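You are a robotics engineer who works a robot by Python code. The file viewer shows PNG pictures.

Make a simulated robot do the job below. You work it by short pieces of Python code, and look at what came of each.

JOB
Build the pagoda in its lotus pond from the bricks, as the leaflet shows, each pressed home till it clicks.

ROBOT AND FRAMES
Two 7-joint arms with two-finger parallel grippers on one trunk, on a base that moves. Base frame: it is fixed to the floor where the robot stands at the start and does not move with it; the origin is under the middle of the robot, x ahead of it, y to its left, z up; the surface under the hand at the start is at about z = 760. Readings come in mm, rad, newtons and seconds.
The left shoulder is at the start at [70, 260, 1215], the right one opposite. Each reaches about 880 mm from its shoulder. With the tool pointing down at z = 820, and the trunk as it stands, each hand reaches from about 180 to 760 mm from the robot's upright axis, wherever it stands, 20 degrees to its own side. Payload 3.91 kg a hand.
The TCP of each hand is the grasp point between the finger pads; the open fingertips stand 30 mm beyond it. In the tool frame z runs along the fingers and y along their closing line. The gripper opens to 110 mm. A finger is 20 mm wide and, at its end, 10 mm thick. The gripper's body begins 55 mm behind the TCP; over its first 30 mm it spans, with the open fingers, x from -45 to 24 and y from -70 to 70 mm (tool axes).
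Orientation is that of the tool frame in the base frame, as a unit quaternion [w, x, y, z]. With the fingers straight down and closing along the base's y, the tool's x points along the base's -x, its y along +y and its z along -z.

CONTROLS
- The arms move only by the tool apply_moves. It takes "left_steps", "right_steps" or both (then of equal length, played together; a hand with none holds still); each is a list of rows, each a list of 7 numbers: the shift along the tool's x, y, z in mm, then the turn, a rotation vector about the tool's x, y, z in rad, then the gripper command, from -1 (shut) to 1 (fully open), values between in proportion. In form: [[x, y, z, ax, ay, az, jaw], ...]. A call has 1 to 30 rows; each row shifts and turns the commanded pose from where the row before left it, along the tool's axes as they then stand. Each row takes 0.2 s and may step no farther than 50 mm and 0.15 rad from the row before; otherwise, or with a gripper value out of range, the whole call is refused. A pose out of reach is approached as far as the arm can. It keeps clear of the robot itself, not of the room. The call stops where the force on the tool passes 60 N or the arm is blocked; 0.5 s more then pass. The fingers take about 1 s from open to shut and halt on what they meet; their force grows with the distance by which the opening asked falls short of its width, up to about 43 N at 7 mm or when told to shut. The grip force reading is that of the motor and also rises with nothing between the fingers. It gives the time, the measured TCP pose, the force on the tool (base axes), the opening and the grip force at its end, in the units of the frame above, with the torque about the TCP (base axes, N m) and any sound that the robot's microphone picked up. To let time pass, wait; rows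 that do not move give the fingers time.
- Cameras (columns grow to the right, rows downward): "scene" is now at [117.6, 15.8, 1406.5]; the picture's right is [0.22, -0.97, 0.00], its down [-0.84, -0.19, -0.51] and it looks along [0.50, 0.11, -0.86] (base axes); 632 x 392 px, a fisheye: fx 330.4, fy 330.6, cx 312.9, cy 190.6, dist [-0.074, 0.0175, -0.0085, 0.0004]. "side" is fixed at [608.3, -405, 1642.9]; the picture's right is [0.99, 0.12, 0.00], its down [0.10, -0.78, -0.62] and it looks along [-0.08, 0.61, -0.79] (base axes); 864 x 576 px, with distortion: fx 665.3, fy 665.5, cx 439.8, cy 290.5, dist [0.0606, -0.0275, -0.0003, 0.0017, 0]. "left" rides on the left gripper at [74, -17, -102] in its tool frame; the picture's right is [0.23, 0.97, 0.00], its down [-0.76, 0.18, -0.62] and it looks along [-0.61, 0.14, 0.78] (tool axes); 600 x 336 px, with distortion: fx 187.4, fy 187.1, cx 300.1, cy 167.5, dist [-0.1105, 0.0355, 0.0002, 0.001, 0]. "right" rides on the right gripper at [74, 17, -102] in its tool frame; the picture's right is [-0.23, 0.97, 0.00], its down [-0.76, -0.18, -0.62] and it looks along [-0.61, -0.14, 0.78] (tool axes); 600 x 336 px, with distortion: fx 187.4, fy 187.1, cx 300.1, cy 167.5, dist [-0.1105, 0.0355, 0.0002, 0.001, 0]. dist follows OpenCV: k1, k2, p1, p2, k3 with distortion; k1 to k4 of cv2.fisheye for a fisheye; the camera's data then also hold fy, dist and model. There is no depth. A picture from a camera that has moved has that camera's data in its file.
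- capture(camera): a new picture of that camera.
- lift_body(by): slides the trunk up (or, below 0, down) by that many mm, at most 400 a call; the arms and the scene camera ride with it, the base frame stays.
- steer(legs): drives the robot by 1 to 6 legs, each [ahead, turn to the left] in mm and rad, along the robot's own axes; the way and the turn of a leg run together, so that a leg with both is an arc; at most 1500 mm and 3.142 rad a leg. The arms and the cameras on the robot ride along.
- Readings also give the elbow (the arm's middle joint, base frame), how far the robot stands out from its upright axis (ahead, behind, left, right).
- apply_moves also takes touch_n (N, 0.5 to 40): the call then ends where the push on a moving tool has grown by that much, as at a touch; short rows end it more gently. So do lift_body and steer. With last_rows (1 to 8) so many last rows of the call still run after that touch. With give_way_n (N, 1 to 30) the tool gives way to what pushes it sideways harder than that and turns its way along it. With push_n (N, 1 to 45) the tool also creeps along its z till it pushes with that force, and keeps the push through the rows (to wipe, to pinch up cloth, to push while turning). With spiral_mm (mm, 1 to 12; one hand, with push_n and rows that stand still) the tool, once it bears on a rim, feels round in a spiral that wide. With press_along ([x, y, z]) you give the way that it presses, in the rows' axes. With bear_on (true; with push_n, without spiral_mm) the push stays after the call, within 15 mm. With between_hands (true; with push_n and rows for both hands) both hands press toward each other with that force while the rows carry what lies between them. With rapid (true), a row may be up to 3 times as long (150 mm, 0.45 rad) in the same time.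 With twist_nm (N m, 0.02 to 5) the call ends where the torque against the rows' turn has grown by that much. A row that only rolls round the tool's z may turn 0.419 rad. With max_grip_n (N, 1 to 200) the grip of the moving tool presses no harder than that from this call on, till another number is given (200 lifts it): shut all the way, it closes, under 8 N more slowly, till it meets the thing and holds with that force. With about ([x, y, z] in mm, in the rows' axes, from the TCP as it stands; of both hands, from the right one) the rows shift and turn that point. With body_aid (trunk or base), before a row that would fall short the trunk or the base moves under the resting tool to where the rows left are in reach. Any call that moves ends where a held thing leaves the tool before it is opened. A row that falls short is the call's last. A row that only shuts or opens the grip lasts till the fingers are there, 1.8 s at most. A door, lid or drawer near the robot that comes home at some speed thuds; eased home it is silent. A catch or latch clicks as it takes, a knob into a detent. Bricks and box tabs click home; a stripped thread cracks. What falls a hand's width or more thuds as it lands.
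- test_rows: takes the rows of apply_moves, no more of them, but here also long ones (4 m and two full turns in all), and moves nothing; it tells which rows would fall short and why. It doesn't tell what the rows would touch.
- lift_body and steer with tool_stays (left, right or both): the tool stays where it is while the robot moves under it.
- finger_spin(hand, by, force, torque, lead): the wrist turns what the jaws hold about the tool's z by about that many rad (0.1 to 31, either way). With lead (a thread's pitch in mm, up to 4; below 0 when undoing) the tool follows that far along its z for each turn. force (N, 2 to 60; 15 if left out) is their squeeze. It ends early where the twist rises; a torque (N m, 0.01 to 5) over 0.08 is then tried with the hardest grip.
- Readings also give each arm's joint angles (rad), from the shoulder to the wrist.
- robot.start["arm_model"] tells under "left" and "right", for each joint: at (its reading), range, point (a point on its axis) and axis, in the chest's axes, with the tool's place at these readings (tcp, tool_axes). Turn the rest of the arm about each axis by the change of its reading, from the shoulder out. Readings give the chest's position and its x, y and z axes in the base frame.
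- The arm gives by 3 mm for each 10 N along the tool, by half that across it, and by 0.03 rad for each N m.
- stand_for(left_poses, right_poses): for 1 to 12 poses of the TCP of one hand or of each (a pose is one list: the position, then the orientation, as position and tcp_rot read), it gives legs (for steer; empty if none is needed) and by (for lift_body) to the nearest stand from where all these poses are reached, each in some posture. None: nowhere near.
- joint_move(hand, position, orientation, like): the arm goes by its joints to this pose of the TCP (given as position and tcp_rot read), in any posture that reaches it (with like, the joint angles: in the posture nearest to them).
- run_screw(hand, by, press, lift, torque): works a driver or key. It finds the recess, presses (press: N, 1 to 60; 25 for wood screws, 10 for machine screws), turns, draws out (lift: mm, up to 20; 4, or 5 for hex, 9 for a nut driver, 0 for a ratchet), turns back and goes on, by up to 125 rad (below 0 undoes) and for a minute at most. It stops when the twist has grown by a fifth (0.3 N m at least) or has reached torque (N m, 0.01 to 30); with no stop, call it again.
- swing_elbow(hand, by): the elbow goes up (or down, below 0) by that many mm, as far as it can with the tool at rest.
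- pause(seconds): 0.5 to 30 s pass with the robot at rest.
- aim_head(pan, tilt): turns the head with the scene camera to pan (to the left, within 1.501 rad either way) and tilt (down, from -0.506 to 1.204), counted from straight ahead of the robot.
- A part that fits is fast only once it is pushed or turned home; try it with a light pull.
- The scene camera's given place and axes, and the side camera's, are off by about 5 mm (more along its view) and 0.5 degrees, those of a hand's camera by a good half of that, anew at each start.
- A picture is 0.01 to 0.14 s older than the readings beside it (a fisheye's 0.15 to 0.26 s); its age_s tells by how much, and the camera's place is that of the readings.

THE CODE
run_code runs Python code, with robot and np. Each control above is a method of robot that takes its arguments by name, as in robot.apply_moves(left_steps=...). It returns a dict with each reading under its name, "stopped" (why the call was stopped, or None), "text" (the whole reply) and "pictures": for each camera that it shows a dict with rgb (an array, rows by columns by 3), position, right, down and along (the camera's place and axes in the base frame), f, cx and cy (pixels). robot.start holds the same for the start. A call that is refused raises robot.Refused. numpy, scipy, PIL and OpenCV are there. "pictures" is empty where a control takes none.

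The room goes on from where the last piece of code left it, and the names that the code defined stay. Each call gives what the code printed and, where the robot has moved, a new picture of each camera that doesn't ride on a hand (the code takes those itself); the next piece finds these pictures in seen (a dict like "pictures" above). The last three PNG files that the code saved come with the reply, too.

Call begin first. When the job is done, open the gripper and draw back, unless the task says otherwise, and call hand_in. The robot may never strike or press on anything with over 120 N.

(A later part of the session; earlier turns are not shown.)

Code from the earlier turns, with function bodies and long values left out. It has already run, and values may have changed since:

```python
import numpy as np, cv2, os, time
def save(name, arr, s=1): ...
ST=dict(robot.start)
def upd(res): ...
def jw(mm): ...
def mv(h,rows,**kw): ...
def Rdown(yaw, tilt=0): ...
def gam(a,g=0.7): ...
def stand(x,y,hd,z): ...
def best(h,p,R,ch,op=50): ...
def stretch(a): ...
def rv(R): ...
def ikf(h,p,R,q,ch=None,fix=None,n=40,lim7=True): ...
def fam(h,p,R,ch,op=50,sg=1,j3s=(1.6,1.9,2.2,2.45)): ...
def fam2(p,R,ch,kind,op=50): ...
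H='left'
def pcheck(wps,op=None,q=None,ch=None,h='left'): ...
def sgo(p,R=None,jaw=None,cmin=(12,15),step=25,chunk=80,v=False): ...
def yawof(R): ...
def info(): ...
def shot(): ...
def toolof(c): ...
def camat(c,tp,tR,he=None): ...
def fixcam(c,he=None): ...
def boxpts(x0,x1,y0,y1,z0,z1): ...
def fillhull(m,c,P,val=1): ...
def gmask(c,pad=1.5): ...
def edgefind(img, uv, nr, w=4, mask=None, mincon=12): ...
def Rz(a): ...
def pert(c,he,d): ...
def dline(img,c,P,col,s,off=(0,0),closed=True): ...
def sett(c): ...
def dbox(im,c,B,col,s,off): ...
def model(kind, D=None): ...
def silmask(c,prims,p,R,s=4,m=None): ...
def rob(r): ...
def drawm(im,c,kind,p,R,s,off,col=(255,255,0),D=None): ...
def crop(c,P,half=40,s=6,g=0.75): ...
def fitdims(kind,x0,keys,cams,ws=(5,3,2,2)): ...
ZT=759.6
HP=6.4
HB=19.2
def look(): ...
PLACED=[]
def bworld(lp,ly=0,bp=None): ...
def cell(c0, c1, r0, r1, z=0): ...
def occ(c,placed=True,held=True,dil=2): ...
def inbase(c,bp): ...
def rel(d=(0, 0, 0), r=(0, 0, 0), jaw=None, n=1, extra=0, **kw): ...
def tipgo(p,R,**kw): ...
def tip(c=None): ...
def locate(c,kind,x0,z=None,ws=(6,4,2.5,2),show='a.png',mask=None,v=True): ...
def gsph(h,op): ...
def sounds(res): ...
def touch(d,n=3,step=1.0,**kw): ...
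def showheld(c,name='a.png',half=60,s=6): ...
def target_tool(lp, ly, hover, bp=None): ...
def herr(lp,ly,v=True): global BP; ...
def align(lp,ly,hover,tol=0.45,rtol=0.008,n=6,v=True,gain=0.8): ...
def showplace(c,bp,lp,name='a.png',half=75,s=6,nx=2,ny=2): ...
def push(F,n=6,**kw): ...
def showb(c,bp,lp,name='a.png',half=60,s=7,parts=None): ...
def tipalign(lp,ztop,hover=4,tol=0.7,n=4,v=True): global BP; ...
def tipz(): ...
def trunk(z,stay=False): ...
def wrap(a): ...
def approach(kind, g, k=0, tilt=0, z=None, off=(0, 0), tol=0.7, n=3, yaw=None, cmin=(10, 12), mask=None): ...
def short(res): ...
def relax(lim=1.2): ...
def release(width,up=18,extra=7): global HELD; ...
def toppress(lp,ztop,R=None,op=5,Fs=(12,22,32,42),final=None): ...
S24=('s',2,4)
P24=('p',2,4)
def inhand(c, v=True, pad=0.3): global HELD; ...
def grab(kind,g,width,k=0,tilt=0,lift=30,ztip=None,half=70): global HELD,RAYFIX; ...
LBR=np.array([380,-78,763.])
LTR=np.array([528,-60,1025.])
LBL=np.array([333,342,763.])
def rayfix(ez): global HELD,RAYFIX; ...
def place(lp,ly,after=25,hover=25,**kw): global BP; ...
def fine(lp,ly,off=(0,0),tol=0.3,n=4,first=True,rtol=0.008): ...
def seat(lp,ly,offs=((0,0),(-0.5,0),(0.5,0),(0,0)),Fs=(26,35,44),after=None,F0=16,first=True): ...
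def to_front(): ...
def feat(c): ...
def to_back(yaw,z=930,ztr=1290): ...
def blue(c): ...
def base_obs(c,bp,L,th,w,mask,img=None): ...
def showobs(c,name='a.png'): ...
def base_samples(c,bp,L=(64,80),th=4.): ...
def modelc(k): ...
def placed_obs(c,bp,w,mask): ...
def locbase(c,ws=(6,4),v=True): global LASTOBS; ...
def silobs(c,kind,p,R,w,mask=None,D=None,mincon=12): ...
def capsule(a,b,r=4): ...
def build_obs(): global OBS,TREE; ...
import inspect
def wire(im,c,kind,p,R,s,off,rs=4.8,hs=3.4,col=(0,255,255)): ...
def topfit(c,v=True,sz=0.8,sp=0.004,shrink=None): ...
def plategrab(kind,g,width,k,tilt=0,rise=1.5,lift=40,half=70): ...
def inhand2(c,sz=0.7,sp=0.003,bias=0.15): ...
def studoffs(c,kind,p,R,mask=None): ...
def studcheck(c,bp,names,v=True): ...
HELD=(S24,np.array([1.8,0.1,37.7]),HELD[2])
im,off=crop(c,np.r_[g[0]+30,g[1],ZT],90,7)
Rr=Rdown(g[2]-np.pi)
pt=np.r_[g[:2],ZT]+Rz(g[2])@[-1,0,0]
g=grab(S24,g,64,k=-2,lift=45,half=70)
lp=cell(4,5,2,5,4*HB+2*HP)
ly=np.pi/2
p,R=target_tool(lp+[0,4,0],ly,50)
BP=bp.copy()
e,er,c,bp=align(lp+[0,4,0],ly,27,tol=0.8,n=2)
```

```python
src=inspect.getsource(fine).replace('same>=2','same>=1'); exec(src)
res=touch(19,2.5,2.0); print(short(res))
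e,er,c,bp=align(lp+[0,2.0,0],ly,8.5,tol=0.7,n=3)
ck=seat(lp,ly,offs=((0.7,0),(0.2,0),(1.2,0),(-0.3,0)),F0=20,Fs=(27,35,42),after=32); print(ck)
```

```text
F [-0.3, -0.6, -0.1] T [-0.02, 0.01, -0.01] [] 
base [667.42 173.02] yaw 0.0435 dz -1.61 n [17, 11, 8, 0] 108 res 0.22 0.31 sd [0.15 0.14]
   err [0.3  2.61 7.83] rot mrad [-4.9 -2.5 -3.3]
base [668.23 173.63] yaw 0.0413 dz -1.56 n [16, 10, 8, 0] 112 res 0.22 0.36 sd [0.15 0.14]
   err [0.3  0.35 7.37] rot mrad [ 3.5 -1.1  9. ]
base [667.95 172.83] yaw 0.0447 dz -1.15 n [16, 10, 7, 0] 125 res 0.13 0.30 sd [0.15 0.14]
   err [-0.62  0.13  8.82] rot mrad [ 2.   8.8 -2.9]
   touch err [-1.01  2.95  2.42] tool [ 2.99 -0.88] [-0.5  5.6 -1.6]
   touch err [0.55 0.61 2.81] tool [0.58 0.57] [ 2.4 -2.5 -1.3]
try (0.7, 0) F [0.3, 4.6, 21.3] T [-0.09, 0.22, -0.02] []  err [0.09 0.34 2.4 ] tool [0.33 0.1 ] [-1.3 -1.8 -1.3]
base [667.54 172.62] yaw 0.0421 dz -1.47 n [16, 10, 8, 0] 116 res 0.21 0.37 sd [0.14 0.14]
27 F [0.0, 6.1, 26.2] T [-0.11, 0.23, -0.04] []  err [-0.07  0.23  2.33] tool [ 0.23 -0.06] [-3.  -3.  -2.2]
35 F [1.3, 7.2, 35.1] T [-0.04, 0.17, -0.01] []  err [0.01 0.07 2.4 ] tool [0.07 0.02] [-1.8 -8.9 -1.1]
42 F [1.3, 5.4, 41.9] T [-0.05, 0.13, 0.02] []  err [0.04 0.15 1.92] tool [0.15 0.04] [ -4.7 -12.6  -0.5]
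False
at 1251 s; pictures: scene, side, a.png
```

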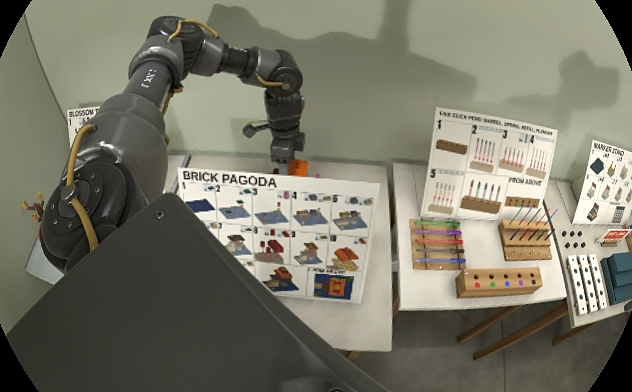

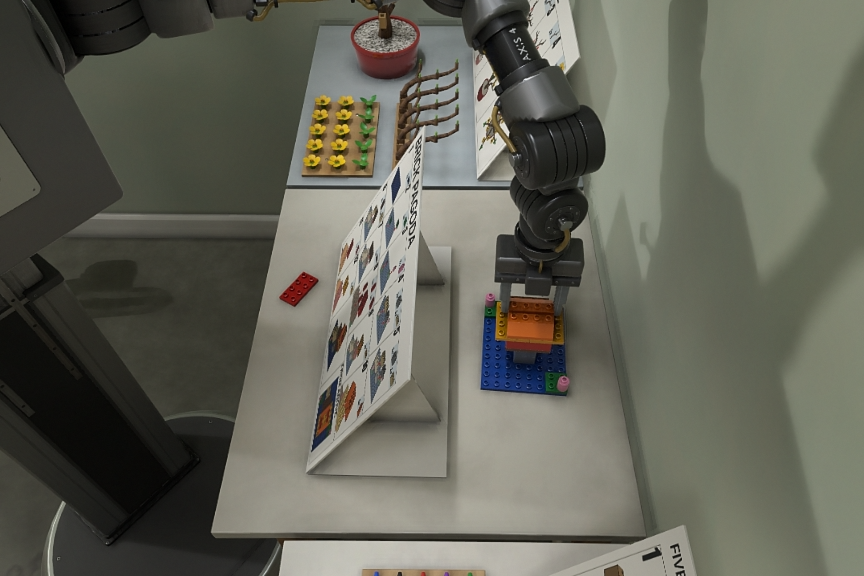

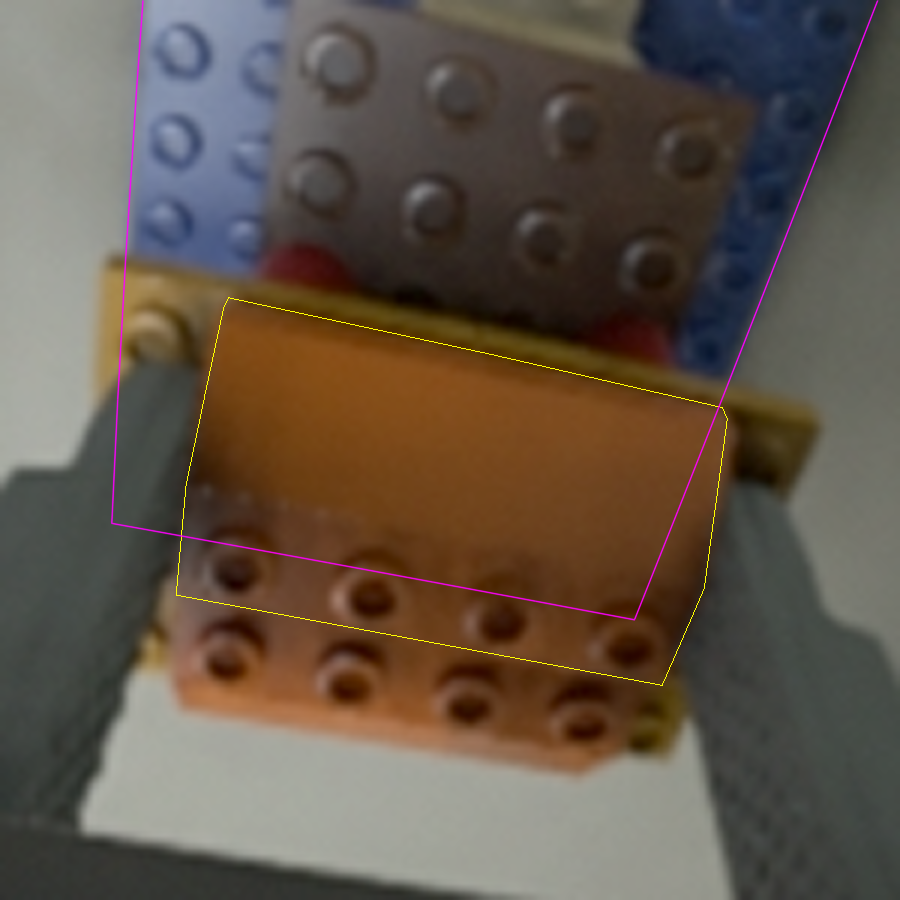

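```python
print(relax()); c=look(); inhand2(c)
e,er,c,bp=herr(lp,ly)
print(studcheck(c,bp,['slopeB','brownplate','yelA','yelB']))
im,off=crop(c,bworld(lp+[0,0,10],0,bp)[0],65,12,g=0.65)
save('b.png',im.copy())
for n,k,lp_,ly_ in PLACED:
    if n in('yelA','yelB'): dline(im,c,bworld(lp_,0,bp)[0]+np.array([(24,32,HP),(24,-32,HP),(-24,-32,HP),(-24,32,HP)])@Rz(bp[3]).T,(0,255,255),12,off)
a=np.linspace(0,2*np.pi,16,endpoint=False)
for x in(-24,-8,8,24):
    dline(im,c,[bworld((x+4.8*np.cos(t),-24+4.8*np.sin(t),89.6+23.1),0,bp)[0] for t in a],(0,255,255),12,off)
    dline(im,c,[c['tp']+c['tR']@(HELD[1]+HELD[2]@np.array([-8+4.8*np.cos(t),x+4.8*np.sin(t),23.1])) for t in a],(255,255,0),12,off)
for x in(-40,40): dline(im,c,[bworld((x+4.8*np.cos(t),8+4.8*np.sin(t),89.6+3.9),0,bp)[0] for t in a],(0,255,255),12,off)
drawm(im,c,S24,c['tp']+c['tR']@HELD[1],c['tR']@HELD[2],12,off); save('a.png',im)
```

```text
[-0.17 -0.32 -1.36]
inhand2 [ 4.25  0.22 35.54] pitch 0.0002 yaw -0.0013 [('near', 20, 0.07), ('far', 13, -0.56), ('l', 2, -0.08), ('r', 3, -0.16)]
base [670.57 172.92] yaw 0.0373 dz -4.54 n [16, 10, 10, 0] 116 res 0.28 0.39 sd [0.16 0.14]
BASE MOVED [ 2.63 -0.03  0.   -0.01]
   err [-0.11 -0.95  0.26] rot mrad [-1.4 -5.4  3.2]
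held [[694.65, 164.98, 0.41, -1.01, 0.76], [678.66, 164.33, 0.11, -0.85, 0.81], [662.68, 163.68, -0.2, -0.8, 0.79], [646.69, 163.03, -0.33, -0.93, 0.72]]
placed [[645.1, 211.99, -1.95, -2.9, 0.23], [661.68, 196.6, -1.09, -1.62, 0.29], [661.09, 212.59, -0.78, -1.24, 0.26], [677.67, 197.2, -0.42, -1.12, 0.42], [677.08, 213.19, -0.42, -0.72, 0.35], [693.66, 197.79, -0.05, -0.58, 0.63], [693.07, 213.78, -0.05, -0.53, 0.57], [647.49, 148.04, -0.78, -2.67, 0.67], [663.47, 148.63, -0.36, -2.61, 0.76], [679.46, 149.23, 0.04, -2.75, 0.77], [695.45, 149.83, 0.43, -2.76, 0.78]]
(array([-0.05, -0.89]), array([-0.42, -1.62]))
at 1253 s; hardest force stop 72 N; pictures: scene, side, b.png, a.png
```

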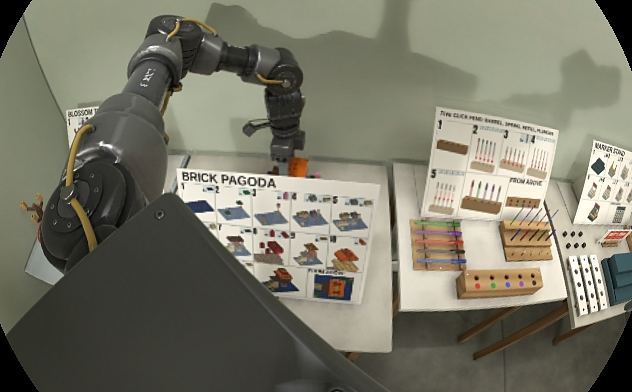

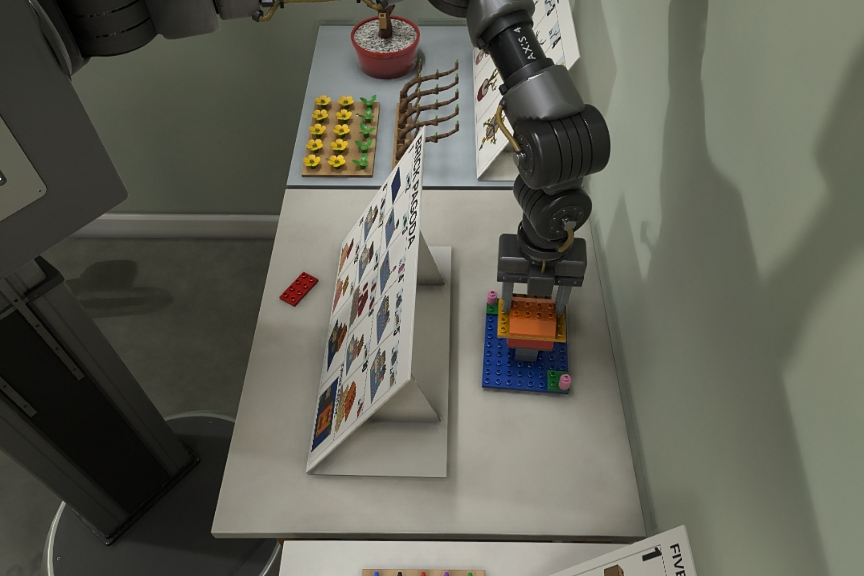

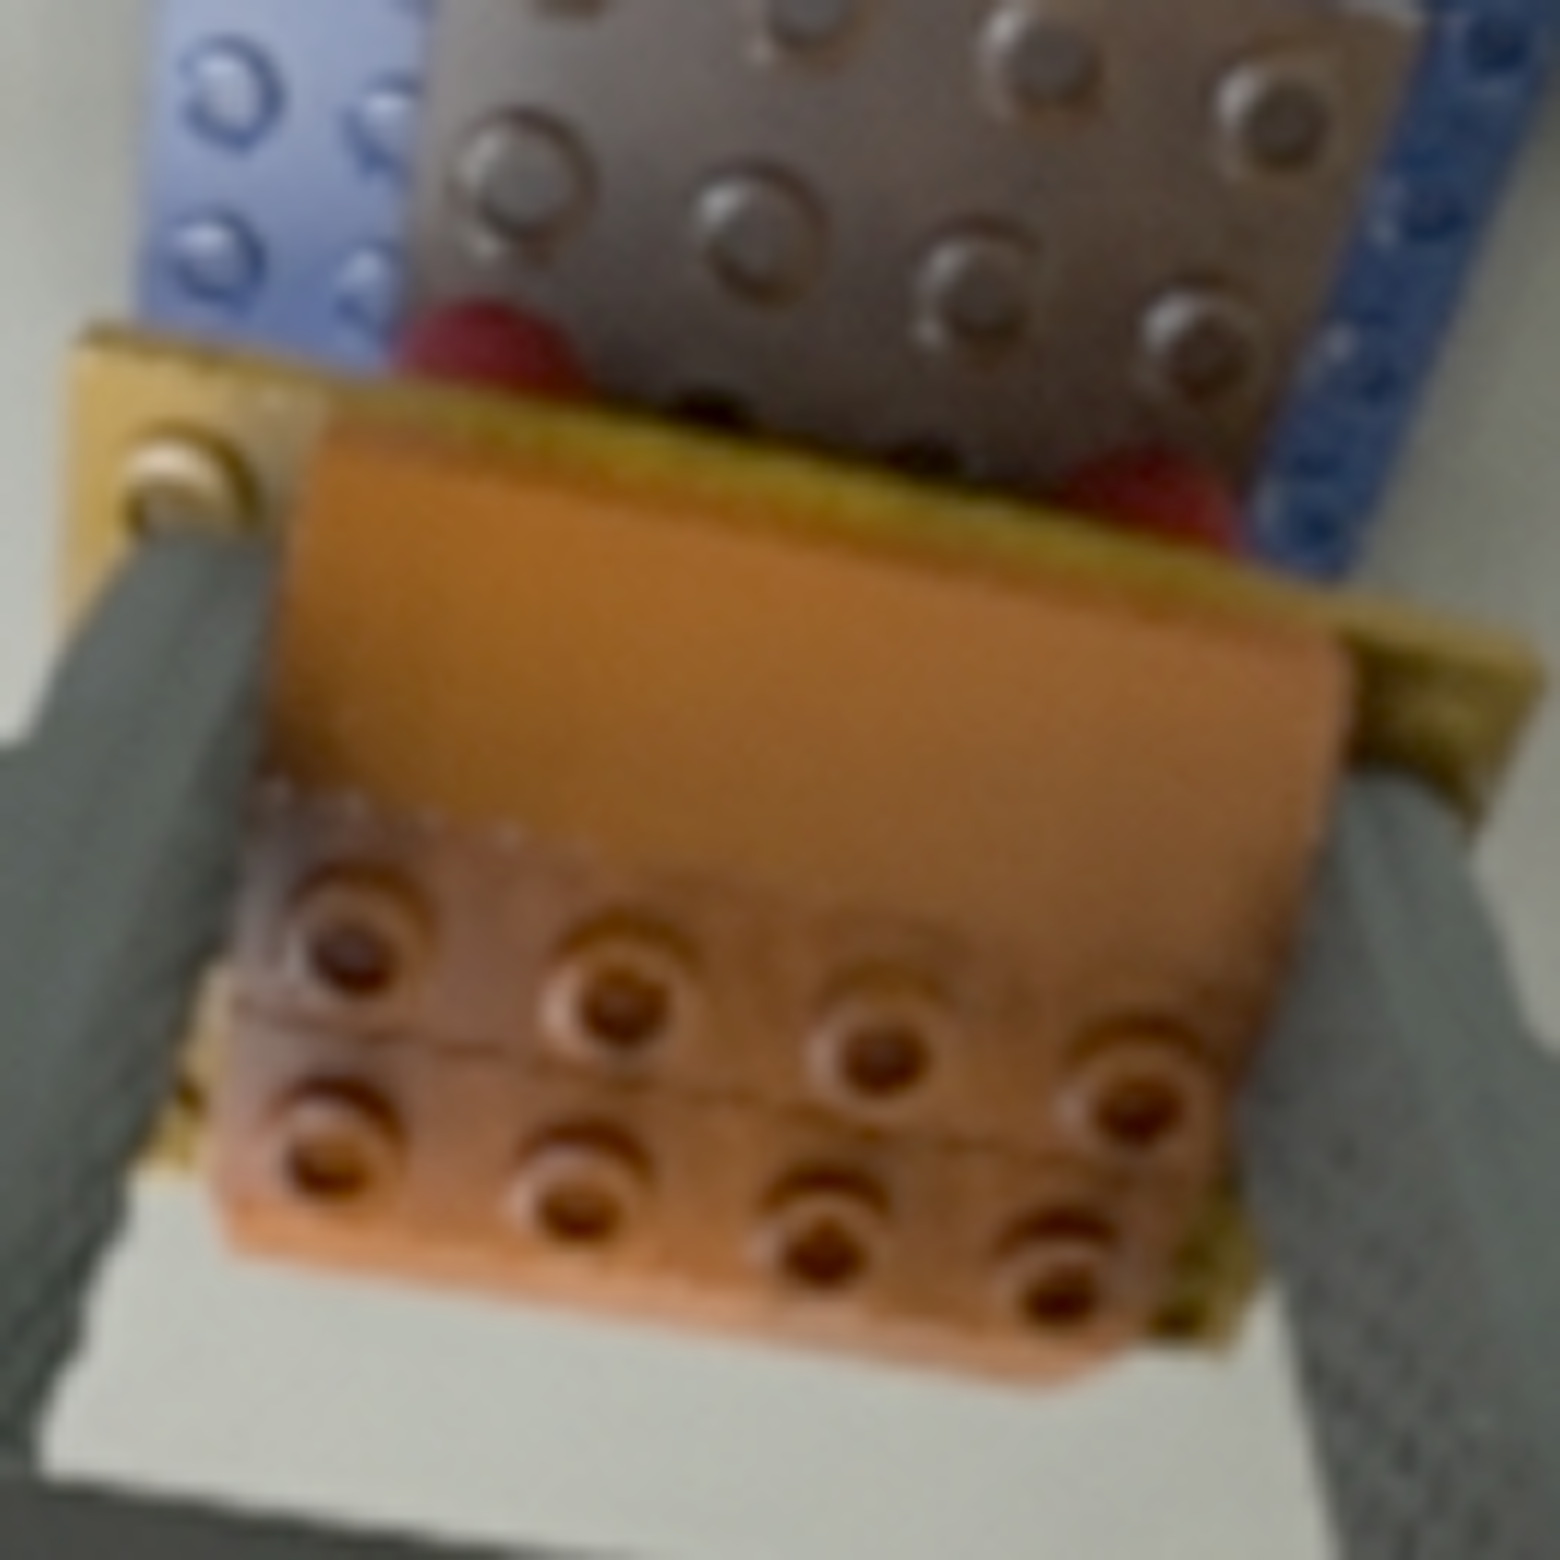

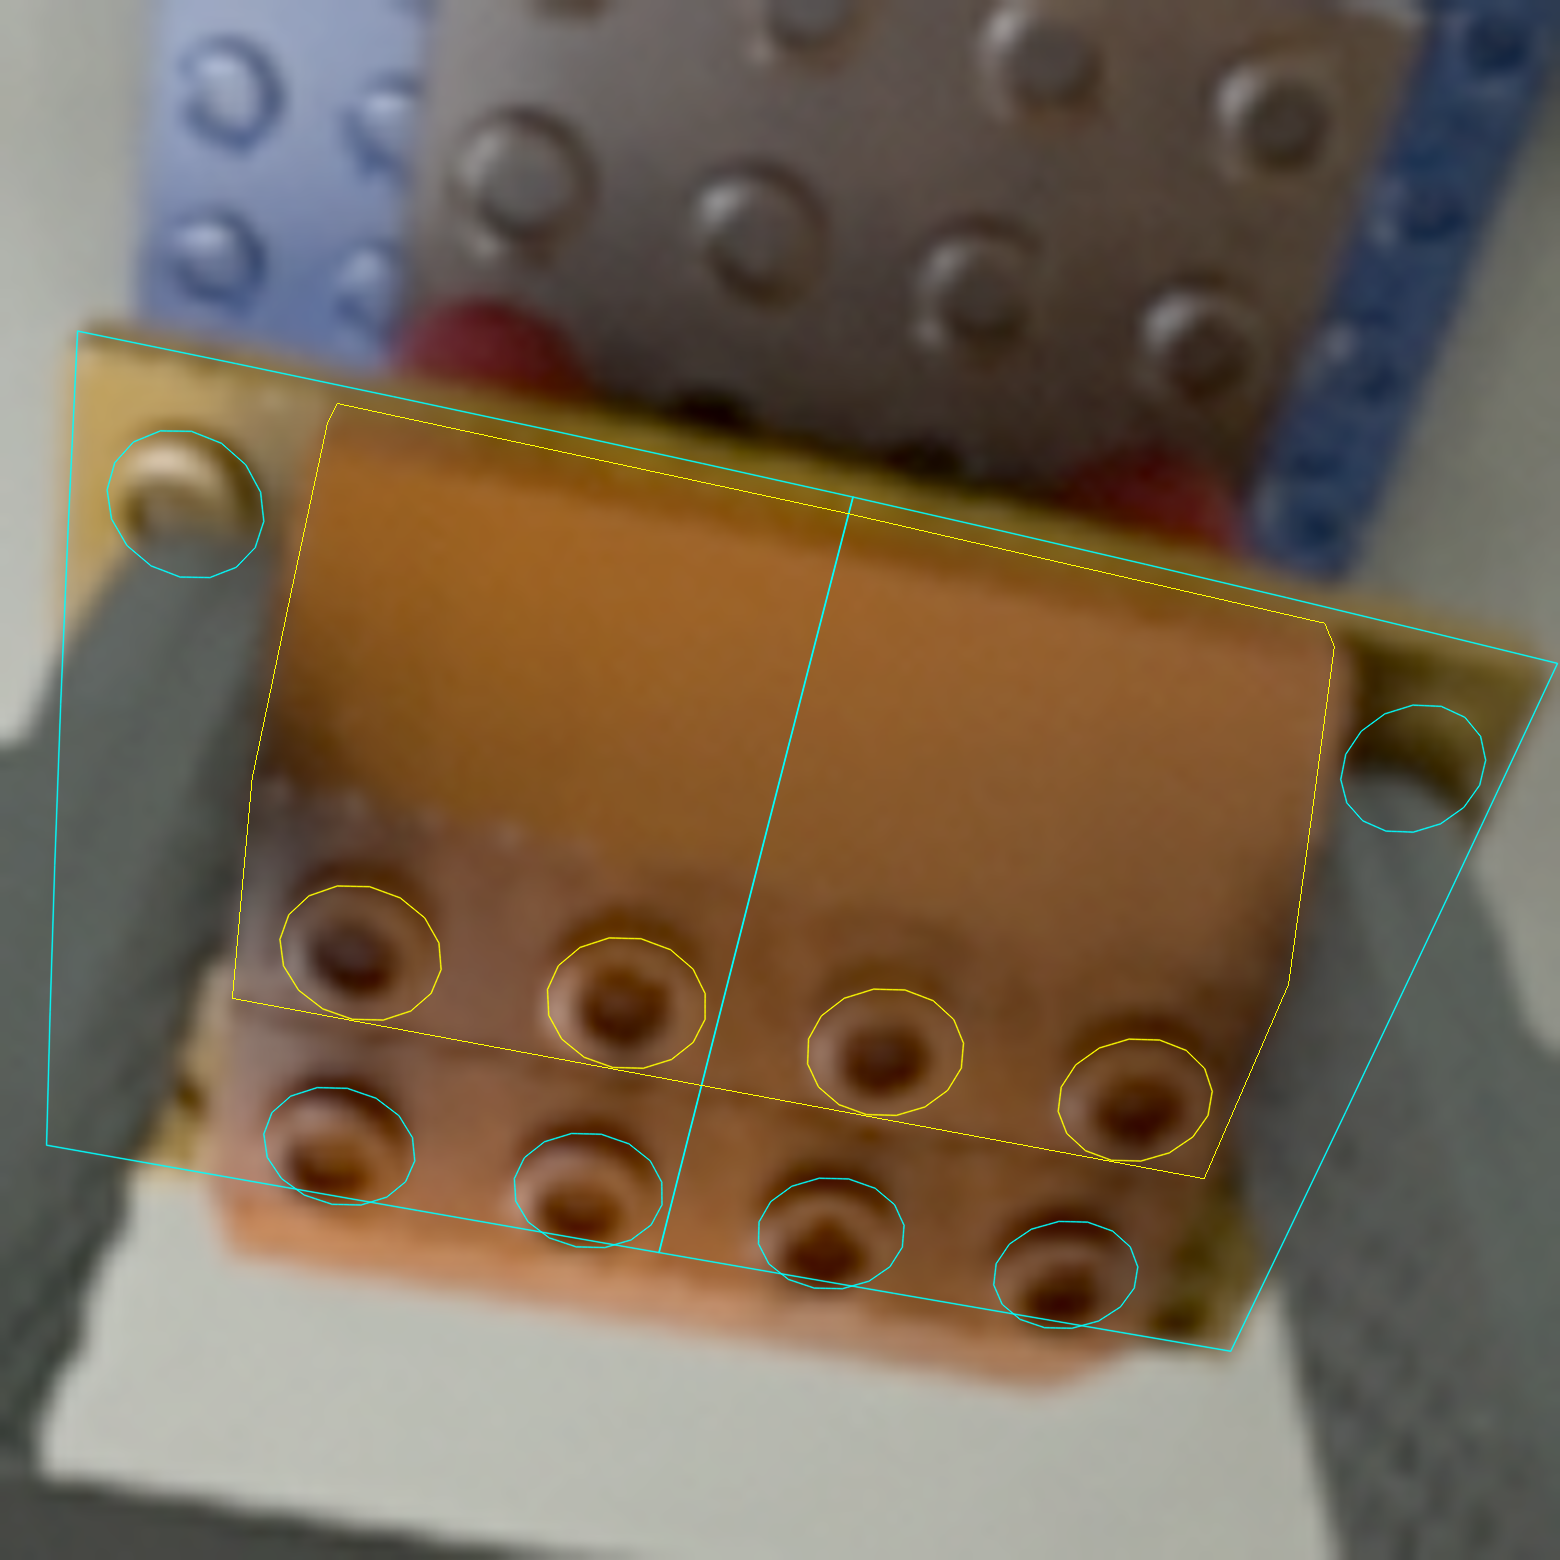

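```python
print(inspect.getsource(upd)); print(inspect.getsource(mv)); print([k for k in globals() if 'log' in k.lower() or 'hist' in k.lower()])
info()
res=touch(6,2.5,0.4); print(res['text'])
e,er,c,bp=herr(lp,ly); info()
```

```text
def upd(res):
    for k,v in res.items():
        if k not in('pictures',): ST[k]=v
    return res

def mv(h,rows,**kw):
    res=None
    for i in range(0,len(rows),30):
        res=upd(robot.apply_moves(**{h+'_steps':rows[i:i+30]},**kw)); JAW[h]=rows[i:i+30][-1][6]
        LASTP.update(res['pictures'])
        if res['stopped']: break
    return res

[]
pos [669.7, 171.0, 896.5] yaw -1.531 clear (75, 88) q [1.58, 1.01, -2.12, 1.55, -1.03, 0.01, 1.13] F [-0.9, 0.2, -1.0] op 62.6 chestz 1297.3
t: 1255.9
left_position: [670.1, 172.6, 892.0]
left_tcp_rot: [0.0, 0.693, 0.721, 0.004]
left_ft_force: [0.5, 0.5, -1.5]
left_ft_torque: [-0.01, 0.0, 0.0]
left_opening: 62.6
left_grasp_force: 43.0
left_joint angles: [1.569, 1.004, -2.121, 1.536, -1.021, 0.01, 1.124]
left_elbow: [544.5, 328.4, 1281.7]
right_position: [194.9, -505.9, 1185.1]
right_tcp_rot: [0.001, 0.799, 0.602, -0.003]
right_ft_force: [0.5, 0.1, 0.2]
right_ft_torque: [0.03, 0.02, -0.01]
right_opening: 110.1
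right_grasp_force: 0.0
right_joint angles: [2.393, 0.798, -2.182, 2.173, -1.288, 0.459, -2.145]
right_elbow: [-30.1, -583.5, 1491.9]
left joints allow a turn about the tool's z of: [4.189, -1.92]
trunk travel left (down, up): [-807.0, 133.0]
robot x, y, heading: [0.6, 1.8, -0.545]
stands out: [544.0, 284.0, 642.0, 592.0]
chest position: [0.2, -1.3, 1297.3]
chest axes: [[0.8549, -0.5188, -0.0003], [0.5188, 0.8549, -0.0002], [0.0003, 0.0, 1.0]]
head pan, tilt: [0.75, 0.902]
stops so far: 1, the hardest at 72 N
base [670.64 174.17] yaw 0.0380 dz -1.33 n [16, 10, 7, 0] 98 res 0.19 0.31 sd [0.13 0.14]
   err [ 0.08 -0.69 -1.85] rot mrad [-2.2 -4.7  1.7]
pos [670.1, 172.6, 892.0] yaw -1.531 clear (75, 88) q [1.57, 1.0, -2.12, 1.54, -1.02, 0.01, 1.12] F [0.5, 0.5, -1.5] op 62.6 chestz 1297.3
at 1256 s; pictures: scene, side
```

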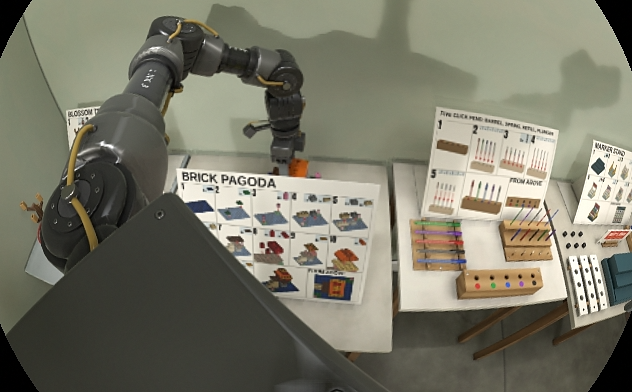

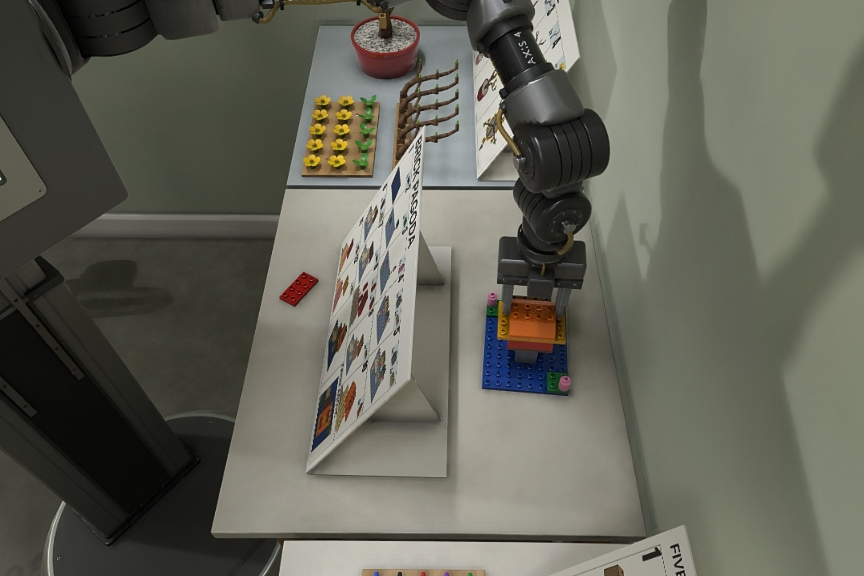

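```python
LOG=[]
def upd(res):
    for k,v in res.items():
        if k not in('pictures',): ST[k]=v
    ex_=[l for l in res['text'].split('\n') if 'heard' in l or 'stopped' in l]
    LOG.append((res.get('t'),res.get('left_position'),res.get('left_ft_force'),res.get('chest position'),ex_))
    return res
res=touch(5,2.5,0.4); print(short(res)); res=upd(robot.pause(seconds=0.6)); print(short(res))
e,er,c,bp=herr(lp,ly); info(); print(LOG)
```

```text
F [0.4, 0.4, 1.2] T [-0.02, 0.05, 0.01] [] stopped in row 6 (left hand): the force on the tool changed by as much as was asked; the c
F [-0.9, 0.5, 1.3] T [-0.08, -0.01, 0.02] [] 
base [670.29 173.92] yaw 0.0371 dz -1.07 n [16, 10, 8, 0] 99 res 0.15 0.28 sd [0.14 0.14]
   err [ 0.17 -0.56 -1.96] rot mrad [-4.  -4.7  2.6]
pos [669.8, 172.6, 891.6] yaw -1.531 clear (75, 88) q [1.57, 1.0, -2.12, 1.53, -1.02, 0.01, 1.12] F [-0.9, 0.5, 1.3] op 62.6 chestz 1297.3
[(1257.6, [669.8, 172.6, 891.6], [0.4, 0.4, 1.2], [-0.1, -1.3, 1297.3], ["stopped in row 6 (left hand): the force on the tool changed by as much as was asked; the commanded pose now lies on the row's line, as far along as the tool got"]), (1258.2, [669.8, 172.6, 891.6], [-0.9, 0.5, 1.3], [-0.1, -1.3, 1297.3], [])]
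at 1258 s; pictures: scene, side
```

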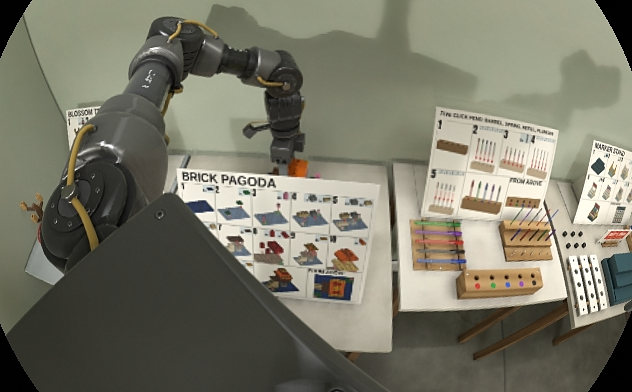

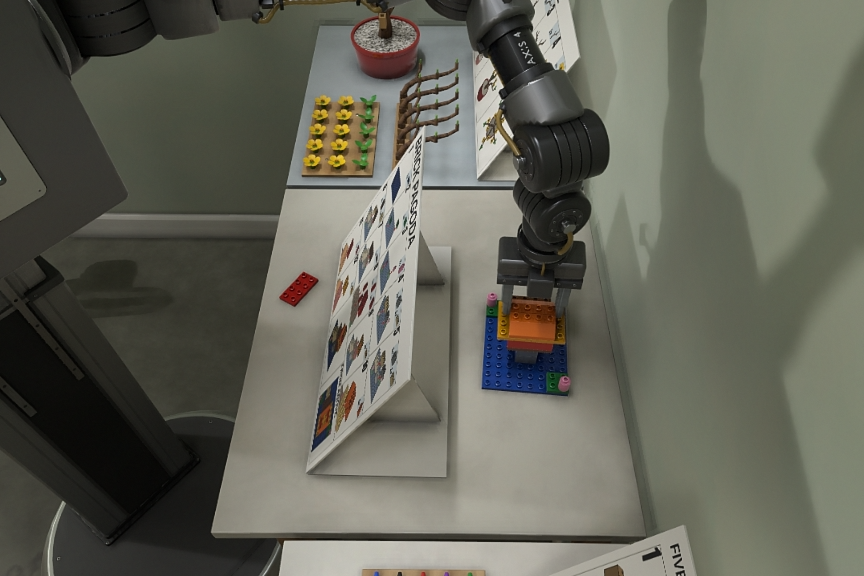

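```python
def unload():
    F=ST['left_ft_force'][2]
    for f in(22,10,3):
        if F>f+4: res=push(f,5); F=ST['left_ft_force'][2]
    return F
for F in(15,30):
    res=push(F,6); print(F,short(res),herr(lp,ly,False)[0])
print(unload()); release(64,up=40); PLACED.append(('slopeA',S24,lp,ly))
for l in LOG[2:]: print(l)
c,bp=locbase(look()); BP=bp.copy(); showobs(c,'a.png')
```

```text
15 F [0.4, 3.5, 14.1] T [0.02, 0.09, -0.05] []  [ 0.1  -0.65 -1.95]
30 F [1.7, 5.6, 28.4] T [0.08, 0.25, -0.07] []  [ 0.03 -0.7  -2.03]
4.3
release [-0.15  0.08  0.26] F [-0.6, 0.1, -0.5] T [0.02, 0.01, -0.02] [] 
up F [0.4, 0.2, -0.5] T [0.02, 0.01, -0.04] [] 
(1259.5, [669.8, 172.3, 891.6], [0.4, 3.5, 14.1], [-0.6, 0.2, 1294.9], [])
(1260.9, [669.7, 172.2, 891.5], [1.7, 5.6, 28.4], [-3.3, -0.2, 1296.8], [])
(1262.1, [669.7, 172.1, 891.6], [0.4, 5.0, 22.4], [-3.2, 0.3, 1296.3], [])
(1263.3, [669.8, 172.1, 891.6], [0.3, 2.8, 9.2], [-0.7, 0.2, 1297.0], [])
(1264.6, [669.8, 172.2, 891.6], [0.3, 1.0, 4.3], [-0.3, 0.2, 1297.1], [])
(1265.2, [669.8, 172.1, 891.6], [-0.1, 0.7, 4.4], [-0.2, 0.1, 1297.1], [])
(1265.7, [669.8, 172.1, 891.6], [0.1, 0.6, 3.1], [0.9, 0.4, 1296.9], [])
(1266.3, [669.8, 172.1, 891.6], [-0.2, -0.1, 2.0], [0.6, 0.4, 1297.0], [])
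(1266.6, [669.8, 172.1, 891.6], [0.6, 1.2, 0.1], [0.7, 0.4, 1297.0], [])
(1267.2, [669.8, 172.1, 891.6], [0.2, 1.0, 0.5], [0.9, 0.4, 1297.0], [])
(1268.2, [670.0, 171.5, 890.8], [-0.6, 0.1, -0.5], [0.9, 0.4, 1297.0], [])
(1269.4, [669.4, 171.1, 932.1], [0.4, 0.2, -0.5], [0.6, 0.4, 1297.0], [])
base [669.45 172.49] yaw 0.0342 dz -1.16 n [15, 10, 7, 0] 162 res 0.13 0.28 sd [0.12 0.18]
at 1269 s; pictures: scene, side, a.png
```

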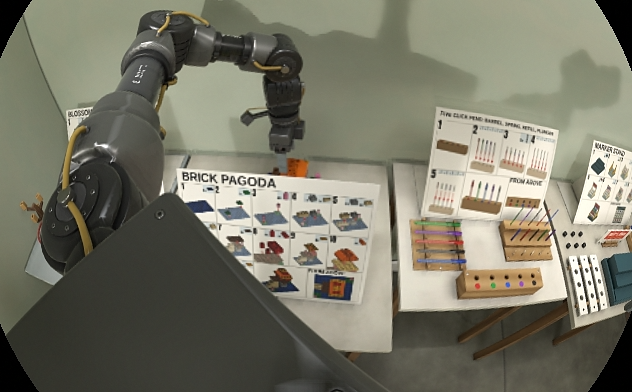

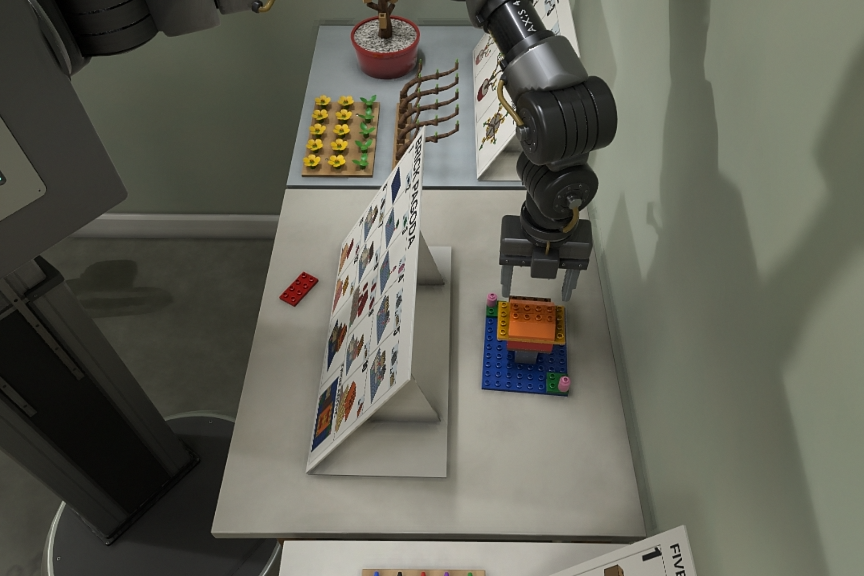

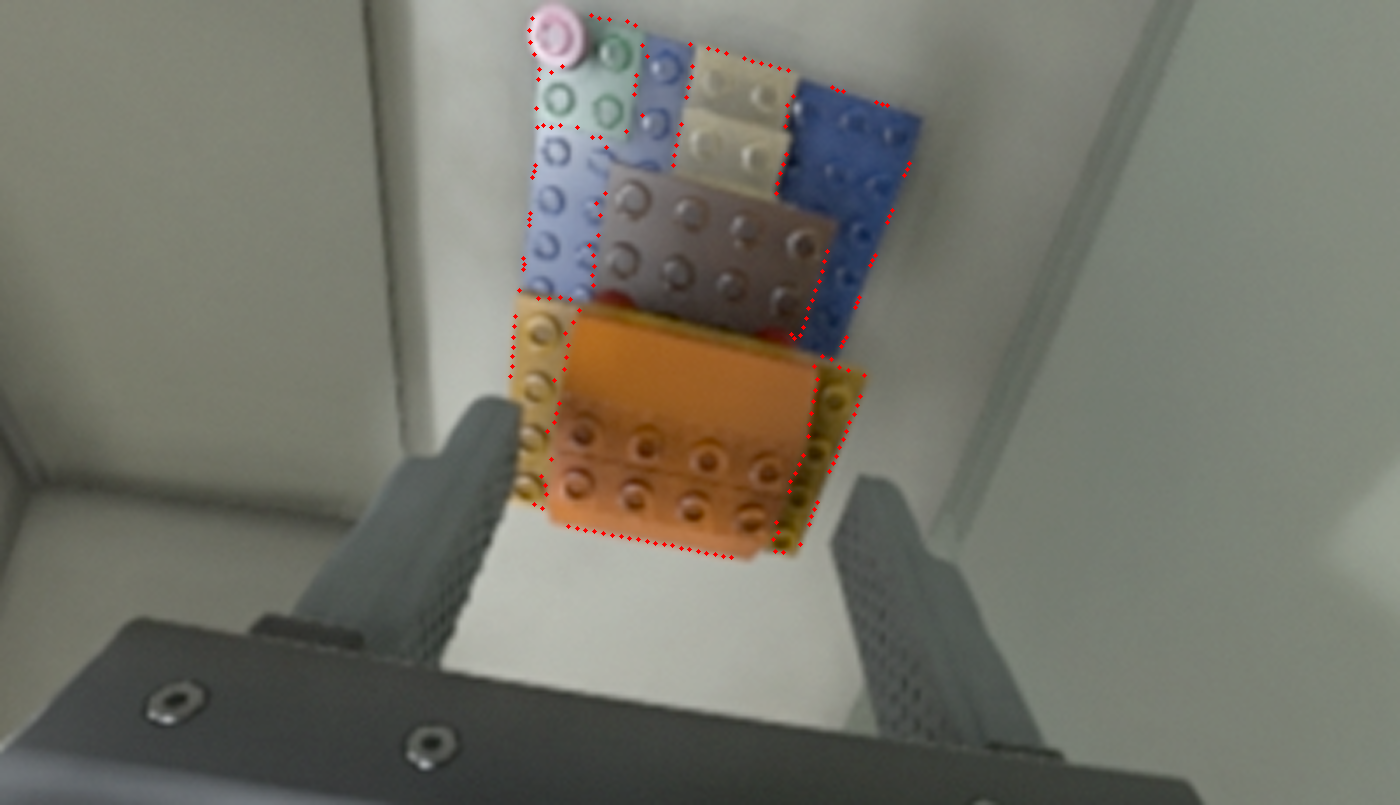

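```python
sgo((660,250,975),Rdown(-1.6),jaw=jw(80)); sgo((600,430,955),Rdown(-2.3),v=True)
trunk(1410,stay=True); info()
sgo((480,452,955),Rdown(-2.4),v=True)
sgo((385,440,930),Rdown(-2.3),v=True)
sgo((290,410,900),Rdown(-2.3),v=True)
for yaw in(-0.62,-3.76,-2.19):
    R=Rdown(yaw); p=np.array([289,245,ZT+32])
    r=pcheck([((270,330,890),Rdown((yaw-2.3)/2)),(p+[-5,0,80],R),(p,R)],80); print(yaw,r)
```

```text
pos [597.7, 432.1, 956.0] yaw -2.306 clear (60, 124) q [1.78, 1.66, -2.04, 1.6, -1.32, -0.03, -0.24] F [-0.1, -0.7, 0.0] op 80.4 chestz 1297.0
pos [599.6, 430.1, 954.3] yaw -2.303 clear (59, 127) q [1.54, 1.47, -2.35, 1.46, -0.77, 0.07, -0.16] F [0.2, 0.0, 0.8] op 80.4 chestz 1410.3
pos [478.8, 452.5, 954.6] yaw -2.394 clear (38, 96) q [1.39, 1.73, -2.29, 1.79, -0.68, -0.14, -0.3] F [-0.9, 0.0, -0.2] op 80.4 chestz 1419.2
pos [385.5, 439.8, 930.7] yaw -2.301 clear (35, 102) q [1.11, 1.73, -2.37, 1.97, -0.32, -0.31, -0.2] F [0.1, 0.0, 0.7] op 80.4 chestz 1416.6
pos [290.4, 409.9, 900.9] yaw -2.301 clear (60, 151) q [0.7, 1.51, -2.48, 2.09, 0.24, -0.54, -0.27] F [0.7, 0.2, 0.1] op 80.4 chestz 1412.2
-0.62 [([51, 148], 0.0, [0.66, 1.32, -2.43, 2.21, 0.28, -0.82, 0.65]), ([53, 107], 0.0, [0.77, 1.09, -2.35, 2.22, -0.1, -0.99, 1.91]), ([13, 70], 0.0, [0.67, 0.94, -2.33, 1.94, -0.03, -0.84, 1.93])]
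-3.76 [([60, 148], 0.0, [0.69, 1.31, -2.48, 2.21, 0.29, -0.82, -0.92]), ([56, 107], 0.0, [0.85, 1.05, -2.48, 2.22, -0.03, -0.98, -1.21]), ([13, 67], 0.0, [0.74, 0.9, -2.44, 1.94, 0.02, -0.84, -1.16])]
-2.19 [([57, 148], 0.0, [0.67, 1.31, -2.46, 2.21, 0.29, -0.82, -0.14]), ([53, 107], 0.0, [0.81, 1.07, -2.41, 2.22, -0.07, -0.98, 0.35]), ([10, 69], 0.0, [0.7, 0.92, -2.38, 1.94, -0.01, -0.84, 0.39])]
at 1283 s; pictures: scene, side
```

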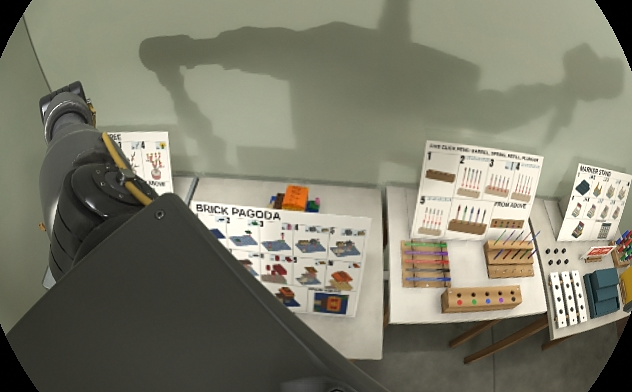

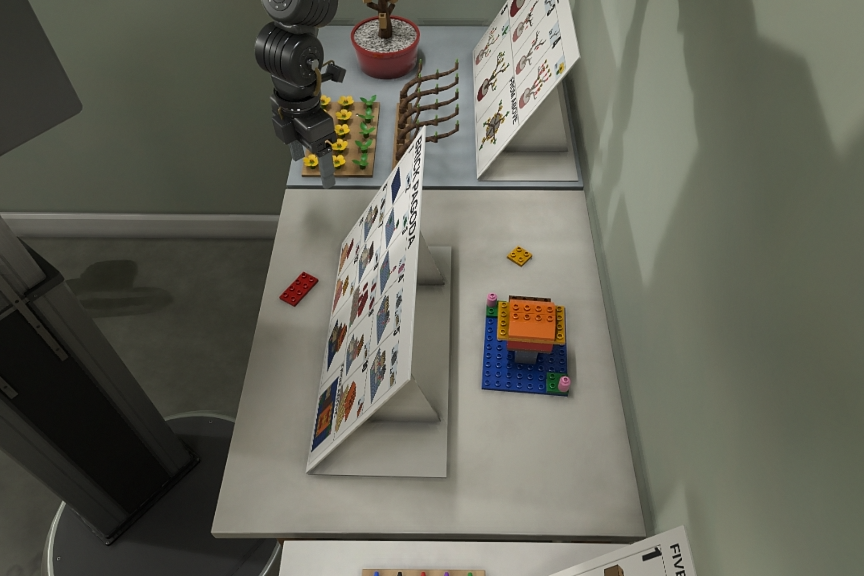

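```python
sgo((270,330,890),Rdown(-3.0),v=True); sgo((284,248,870),Rdown(-3.76),v=True)
c=look(); save('b.png',gam(c['rgb']),2)
g=locate(c,P24,(289,245,-0.62),show='a.png',ws=(12,8,6,4,2.5,2))
```

```text
pos [269.8, 329.8, 890.5] yaw -3.002 clear (76, 151) q [0.48, 1.35, -2.21, 2.21, 0.22, -0.82, -0.92] F [0.3, 0.5, 0.2] op 80.4 chestz 1414.1
pos [284.3, 248.5, 868.7] yaw 2.526 clear (55, 107) q [0.63, 1.14, -2.15, 2.2, -0.16, -0.97, -1.27] F [0.0, -0.3, -0.5] op 80.4 chestz 1414.1
part [291.24, 240.492, -0.419] n 63 res 0.20
at 1288 s; pictures: scene, side, b.png, a.png
```

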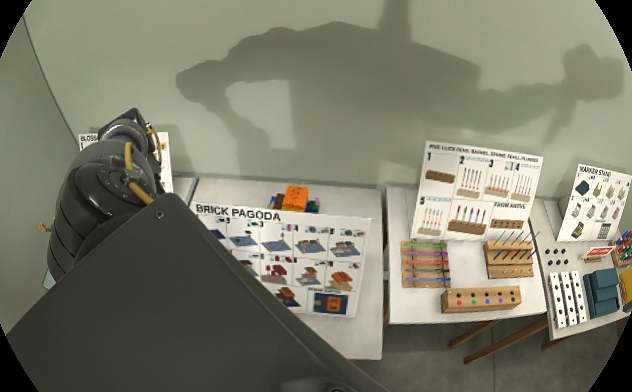

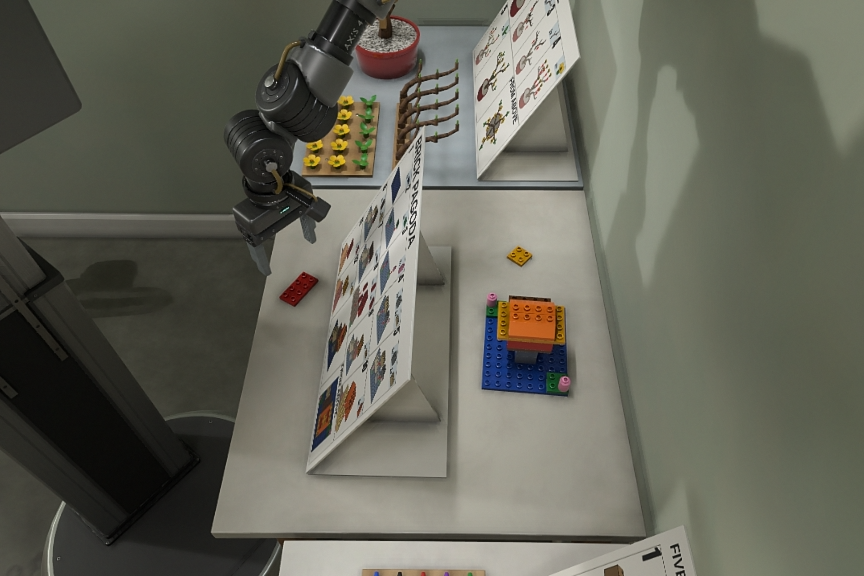

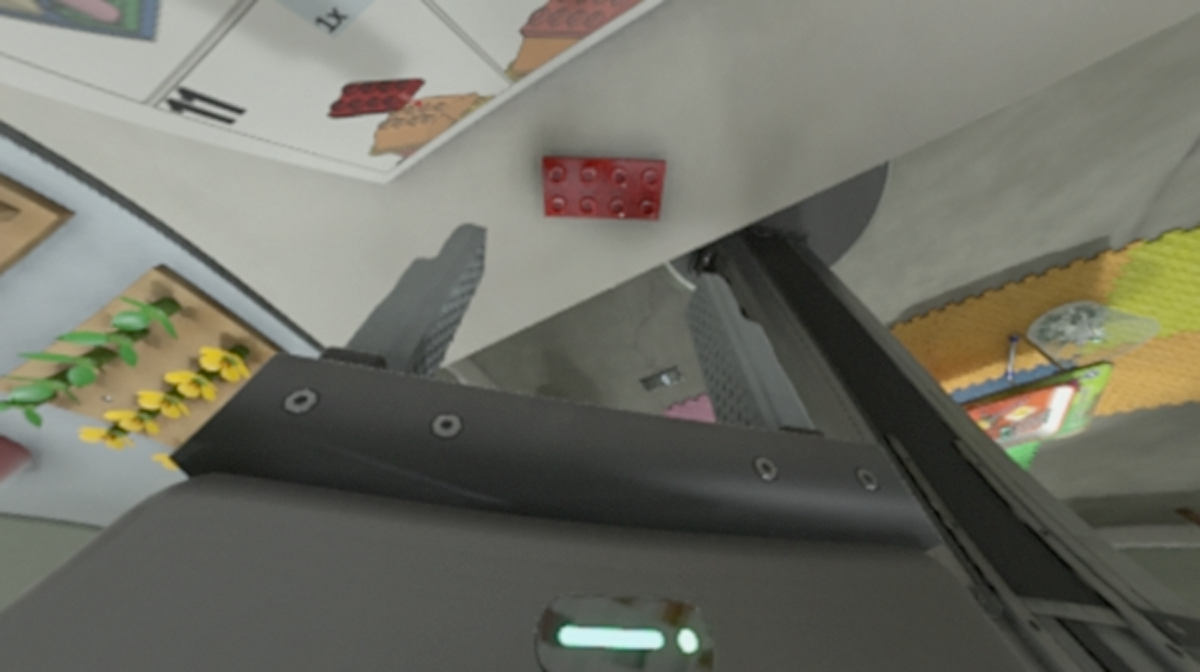

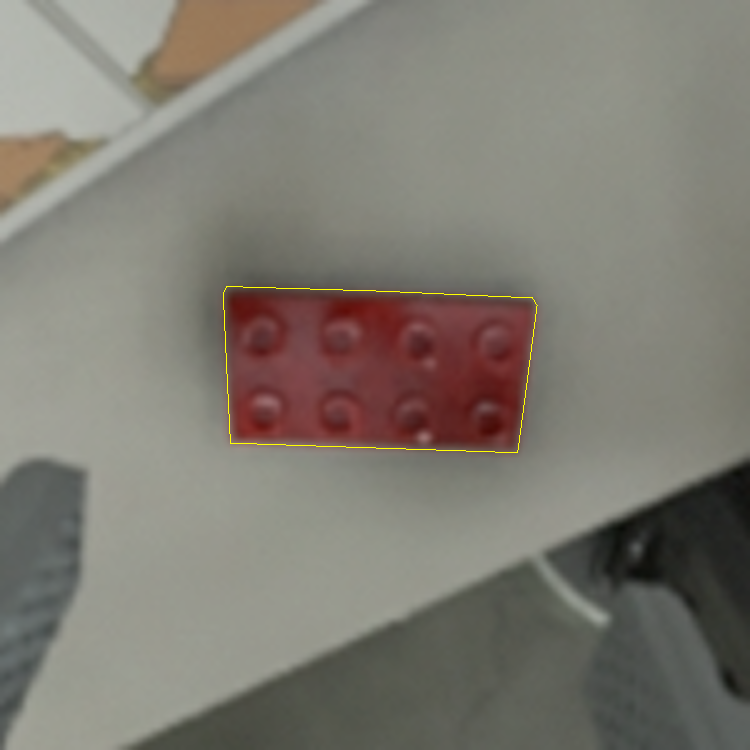

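```python
g,c=approach(P24,g,k=-2,z=40); info()
mv(H,[[0,0,0,0,0,0,jw(75)]]*2)
g,c=approach(P24,g,k=-2,z=18)
g,c=approach(P24,g,k=-2,z=5); info()
g=plategrab(P24,g,64,-2,0); print(HELD); info(); inhand2(look())
```

```text
approach: part [290.824, 240.378, -0.416] tip [290.8 240.  799.5]
pos [291.3, 239.7, 829.8] yaw 2.719 clear (36, 86) q [0.59, 1.06, -2.11, 2.07, -0.19, -0.91, -1.04] F [0.1, 0.2, -0.3] op 80.4 chestz 1414.1
approach: part [290.964, 240.051, -0.417] tip [290.9 239.9 778.5]
approach: part [289.983, 240.722, -0.418] tip [289.5 240.2 764.3]
pos [289.6, 239.9, 794.3] yaw 2.722 clear (20, 74) q [0.54, 0.99, -2.1, 1.94, -0.12, -0.85, -1.08] F [1.0, -0.2, 0.2] op 75.3 chestz 1414.1
F [0.1, 0.3, -0.4] T [0.02, -0.03, 0.02] [] stopped in row 6 (left hand): the force on the tool changed by as much as was asked; the c
[0.1  0.19 0.54] tip [290.32 239.79 760.58]
rose 1.3000000000000682 [290.19 240.62 762.09]
opening 62.7 grip 42.8 F [0.3, 0.1, 1.5]
part [290.993, 240.175, -0.418] n 46 res 0.25
in hand [ 0.67  0.01 31.85] rot dev [ 1.8 -0.1 -0.9]
lifted: opening 62.7 F [0.1, -0.2, 0.4] None
in hand refit [ 0.62  0.01 -0.  ] n 46 near 20 0.26 far 24 0.62
(('p', 2, 4), array([ 0.62,  0.15, 31.85]), array([[ 1.,  0.,  0.],
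       [ 0., -1.,  0.],
       [ 0.,  0., -1.]]))
pos [289.3, 240.7, 830.8] yaw 2.722 clear (38, 88) q [0.57, 1.07, -2.09, 2.07, -0.17, -0.92, -1.06] F [0.1, -0.2, 0.4] op 62.7 chestz 1414.1
inhand2 [ 0.2   0.07 32.86] pitch 0.0006 yaw -0.0017 [('near', 20, 0.25), ('far', 24, 0.3), ('l', 1, 0.03), ('r', 1, 0.25)]
at 1298 s; pictures: scene, side, a.png
```

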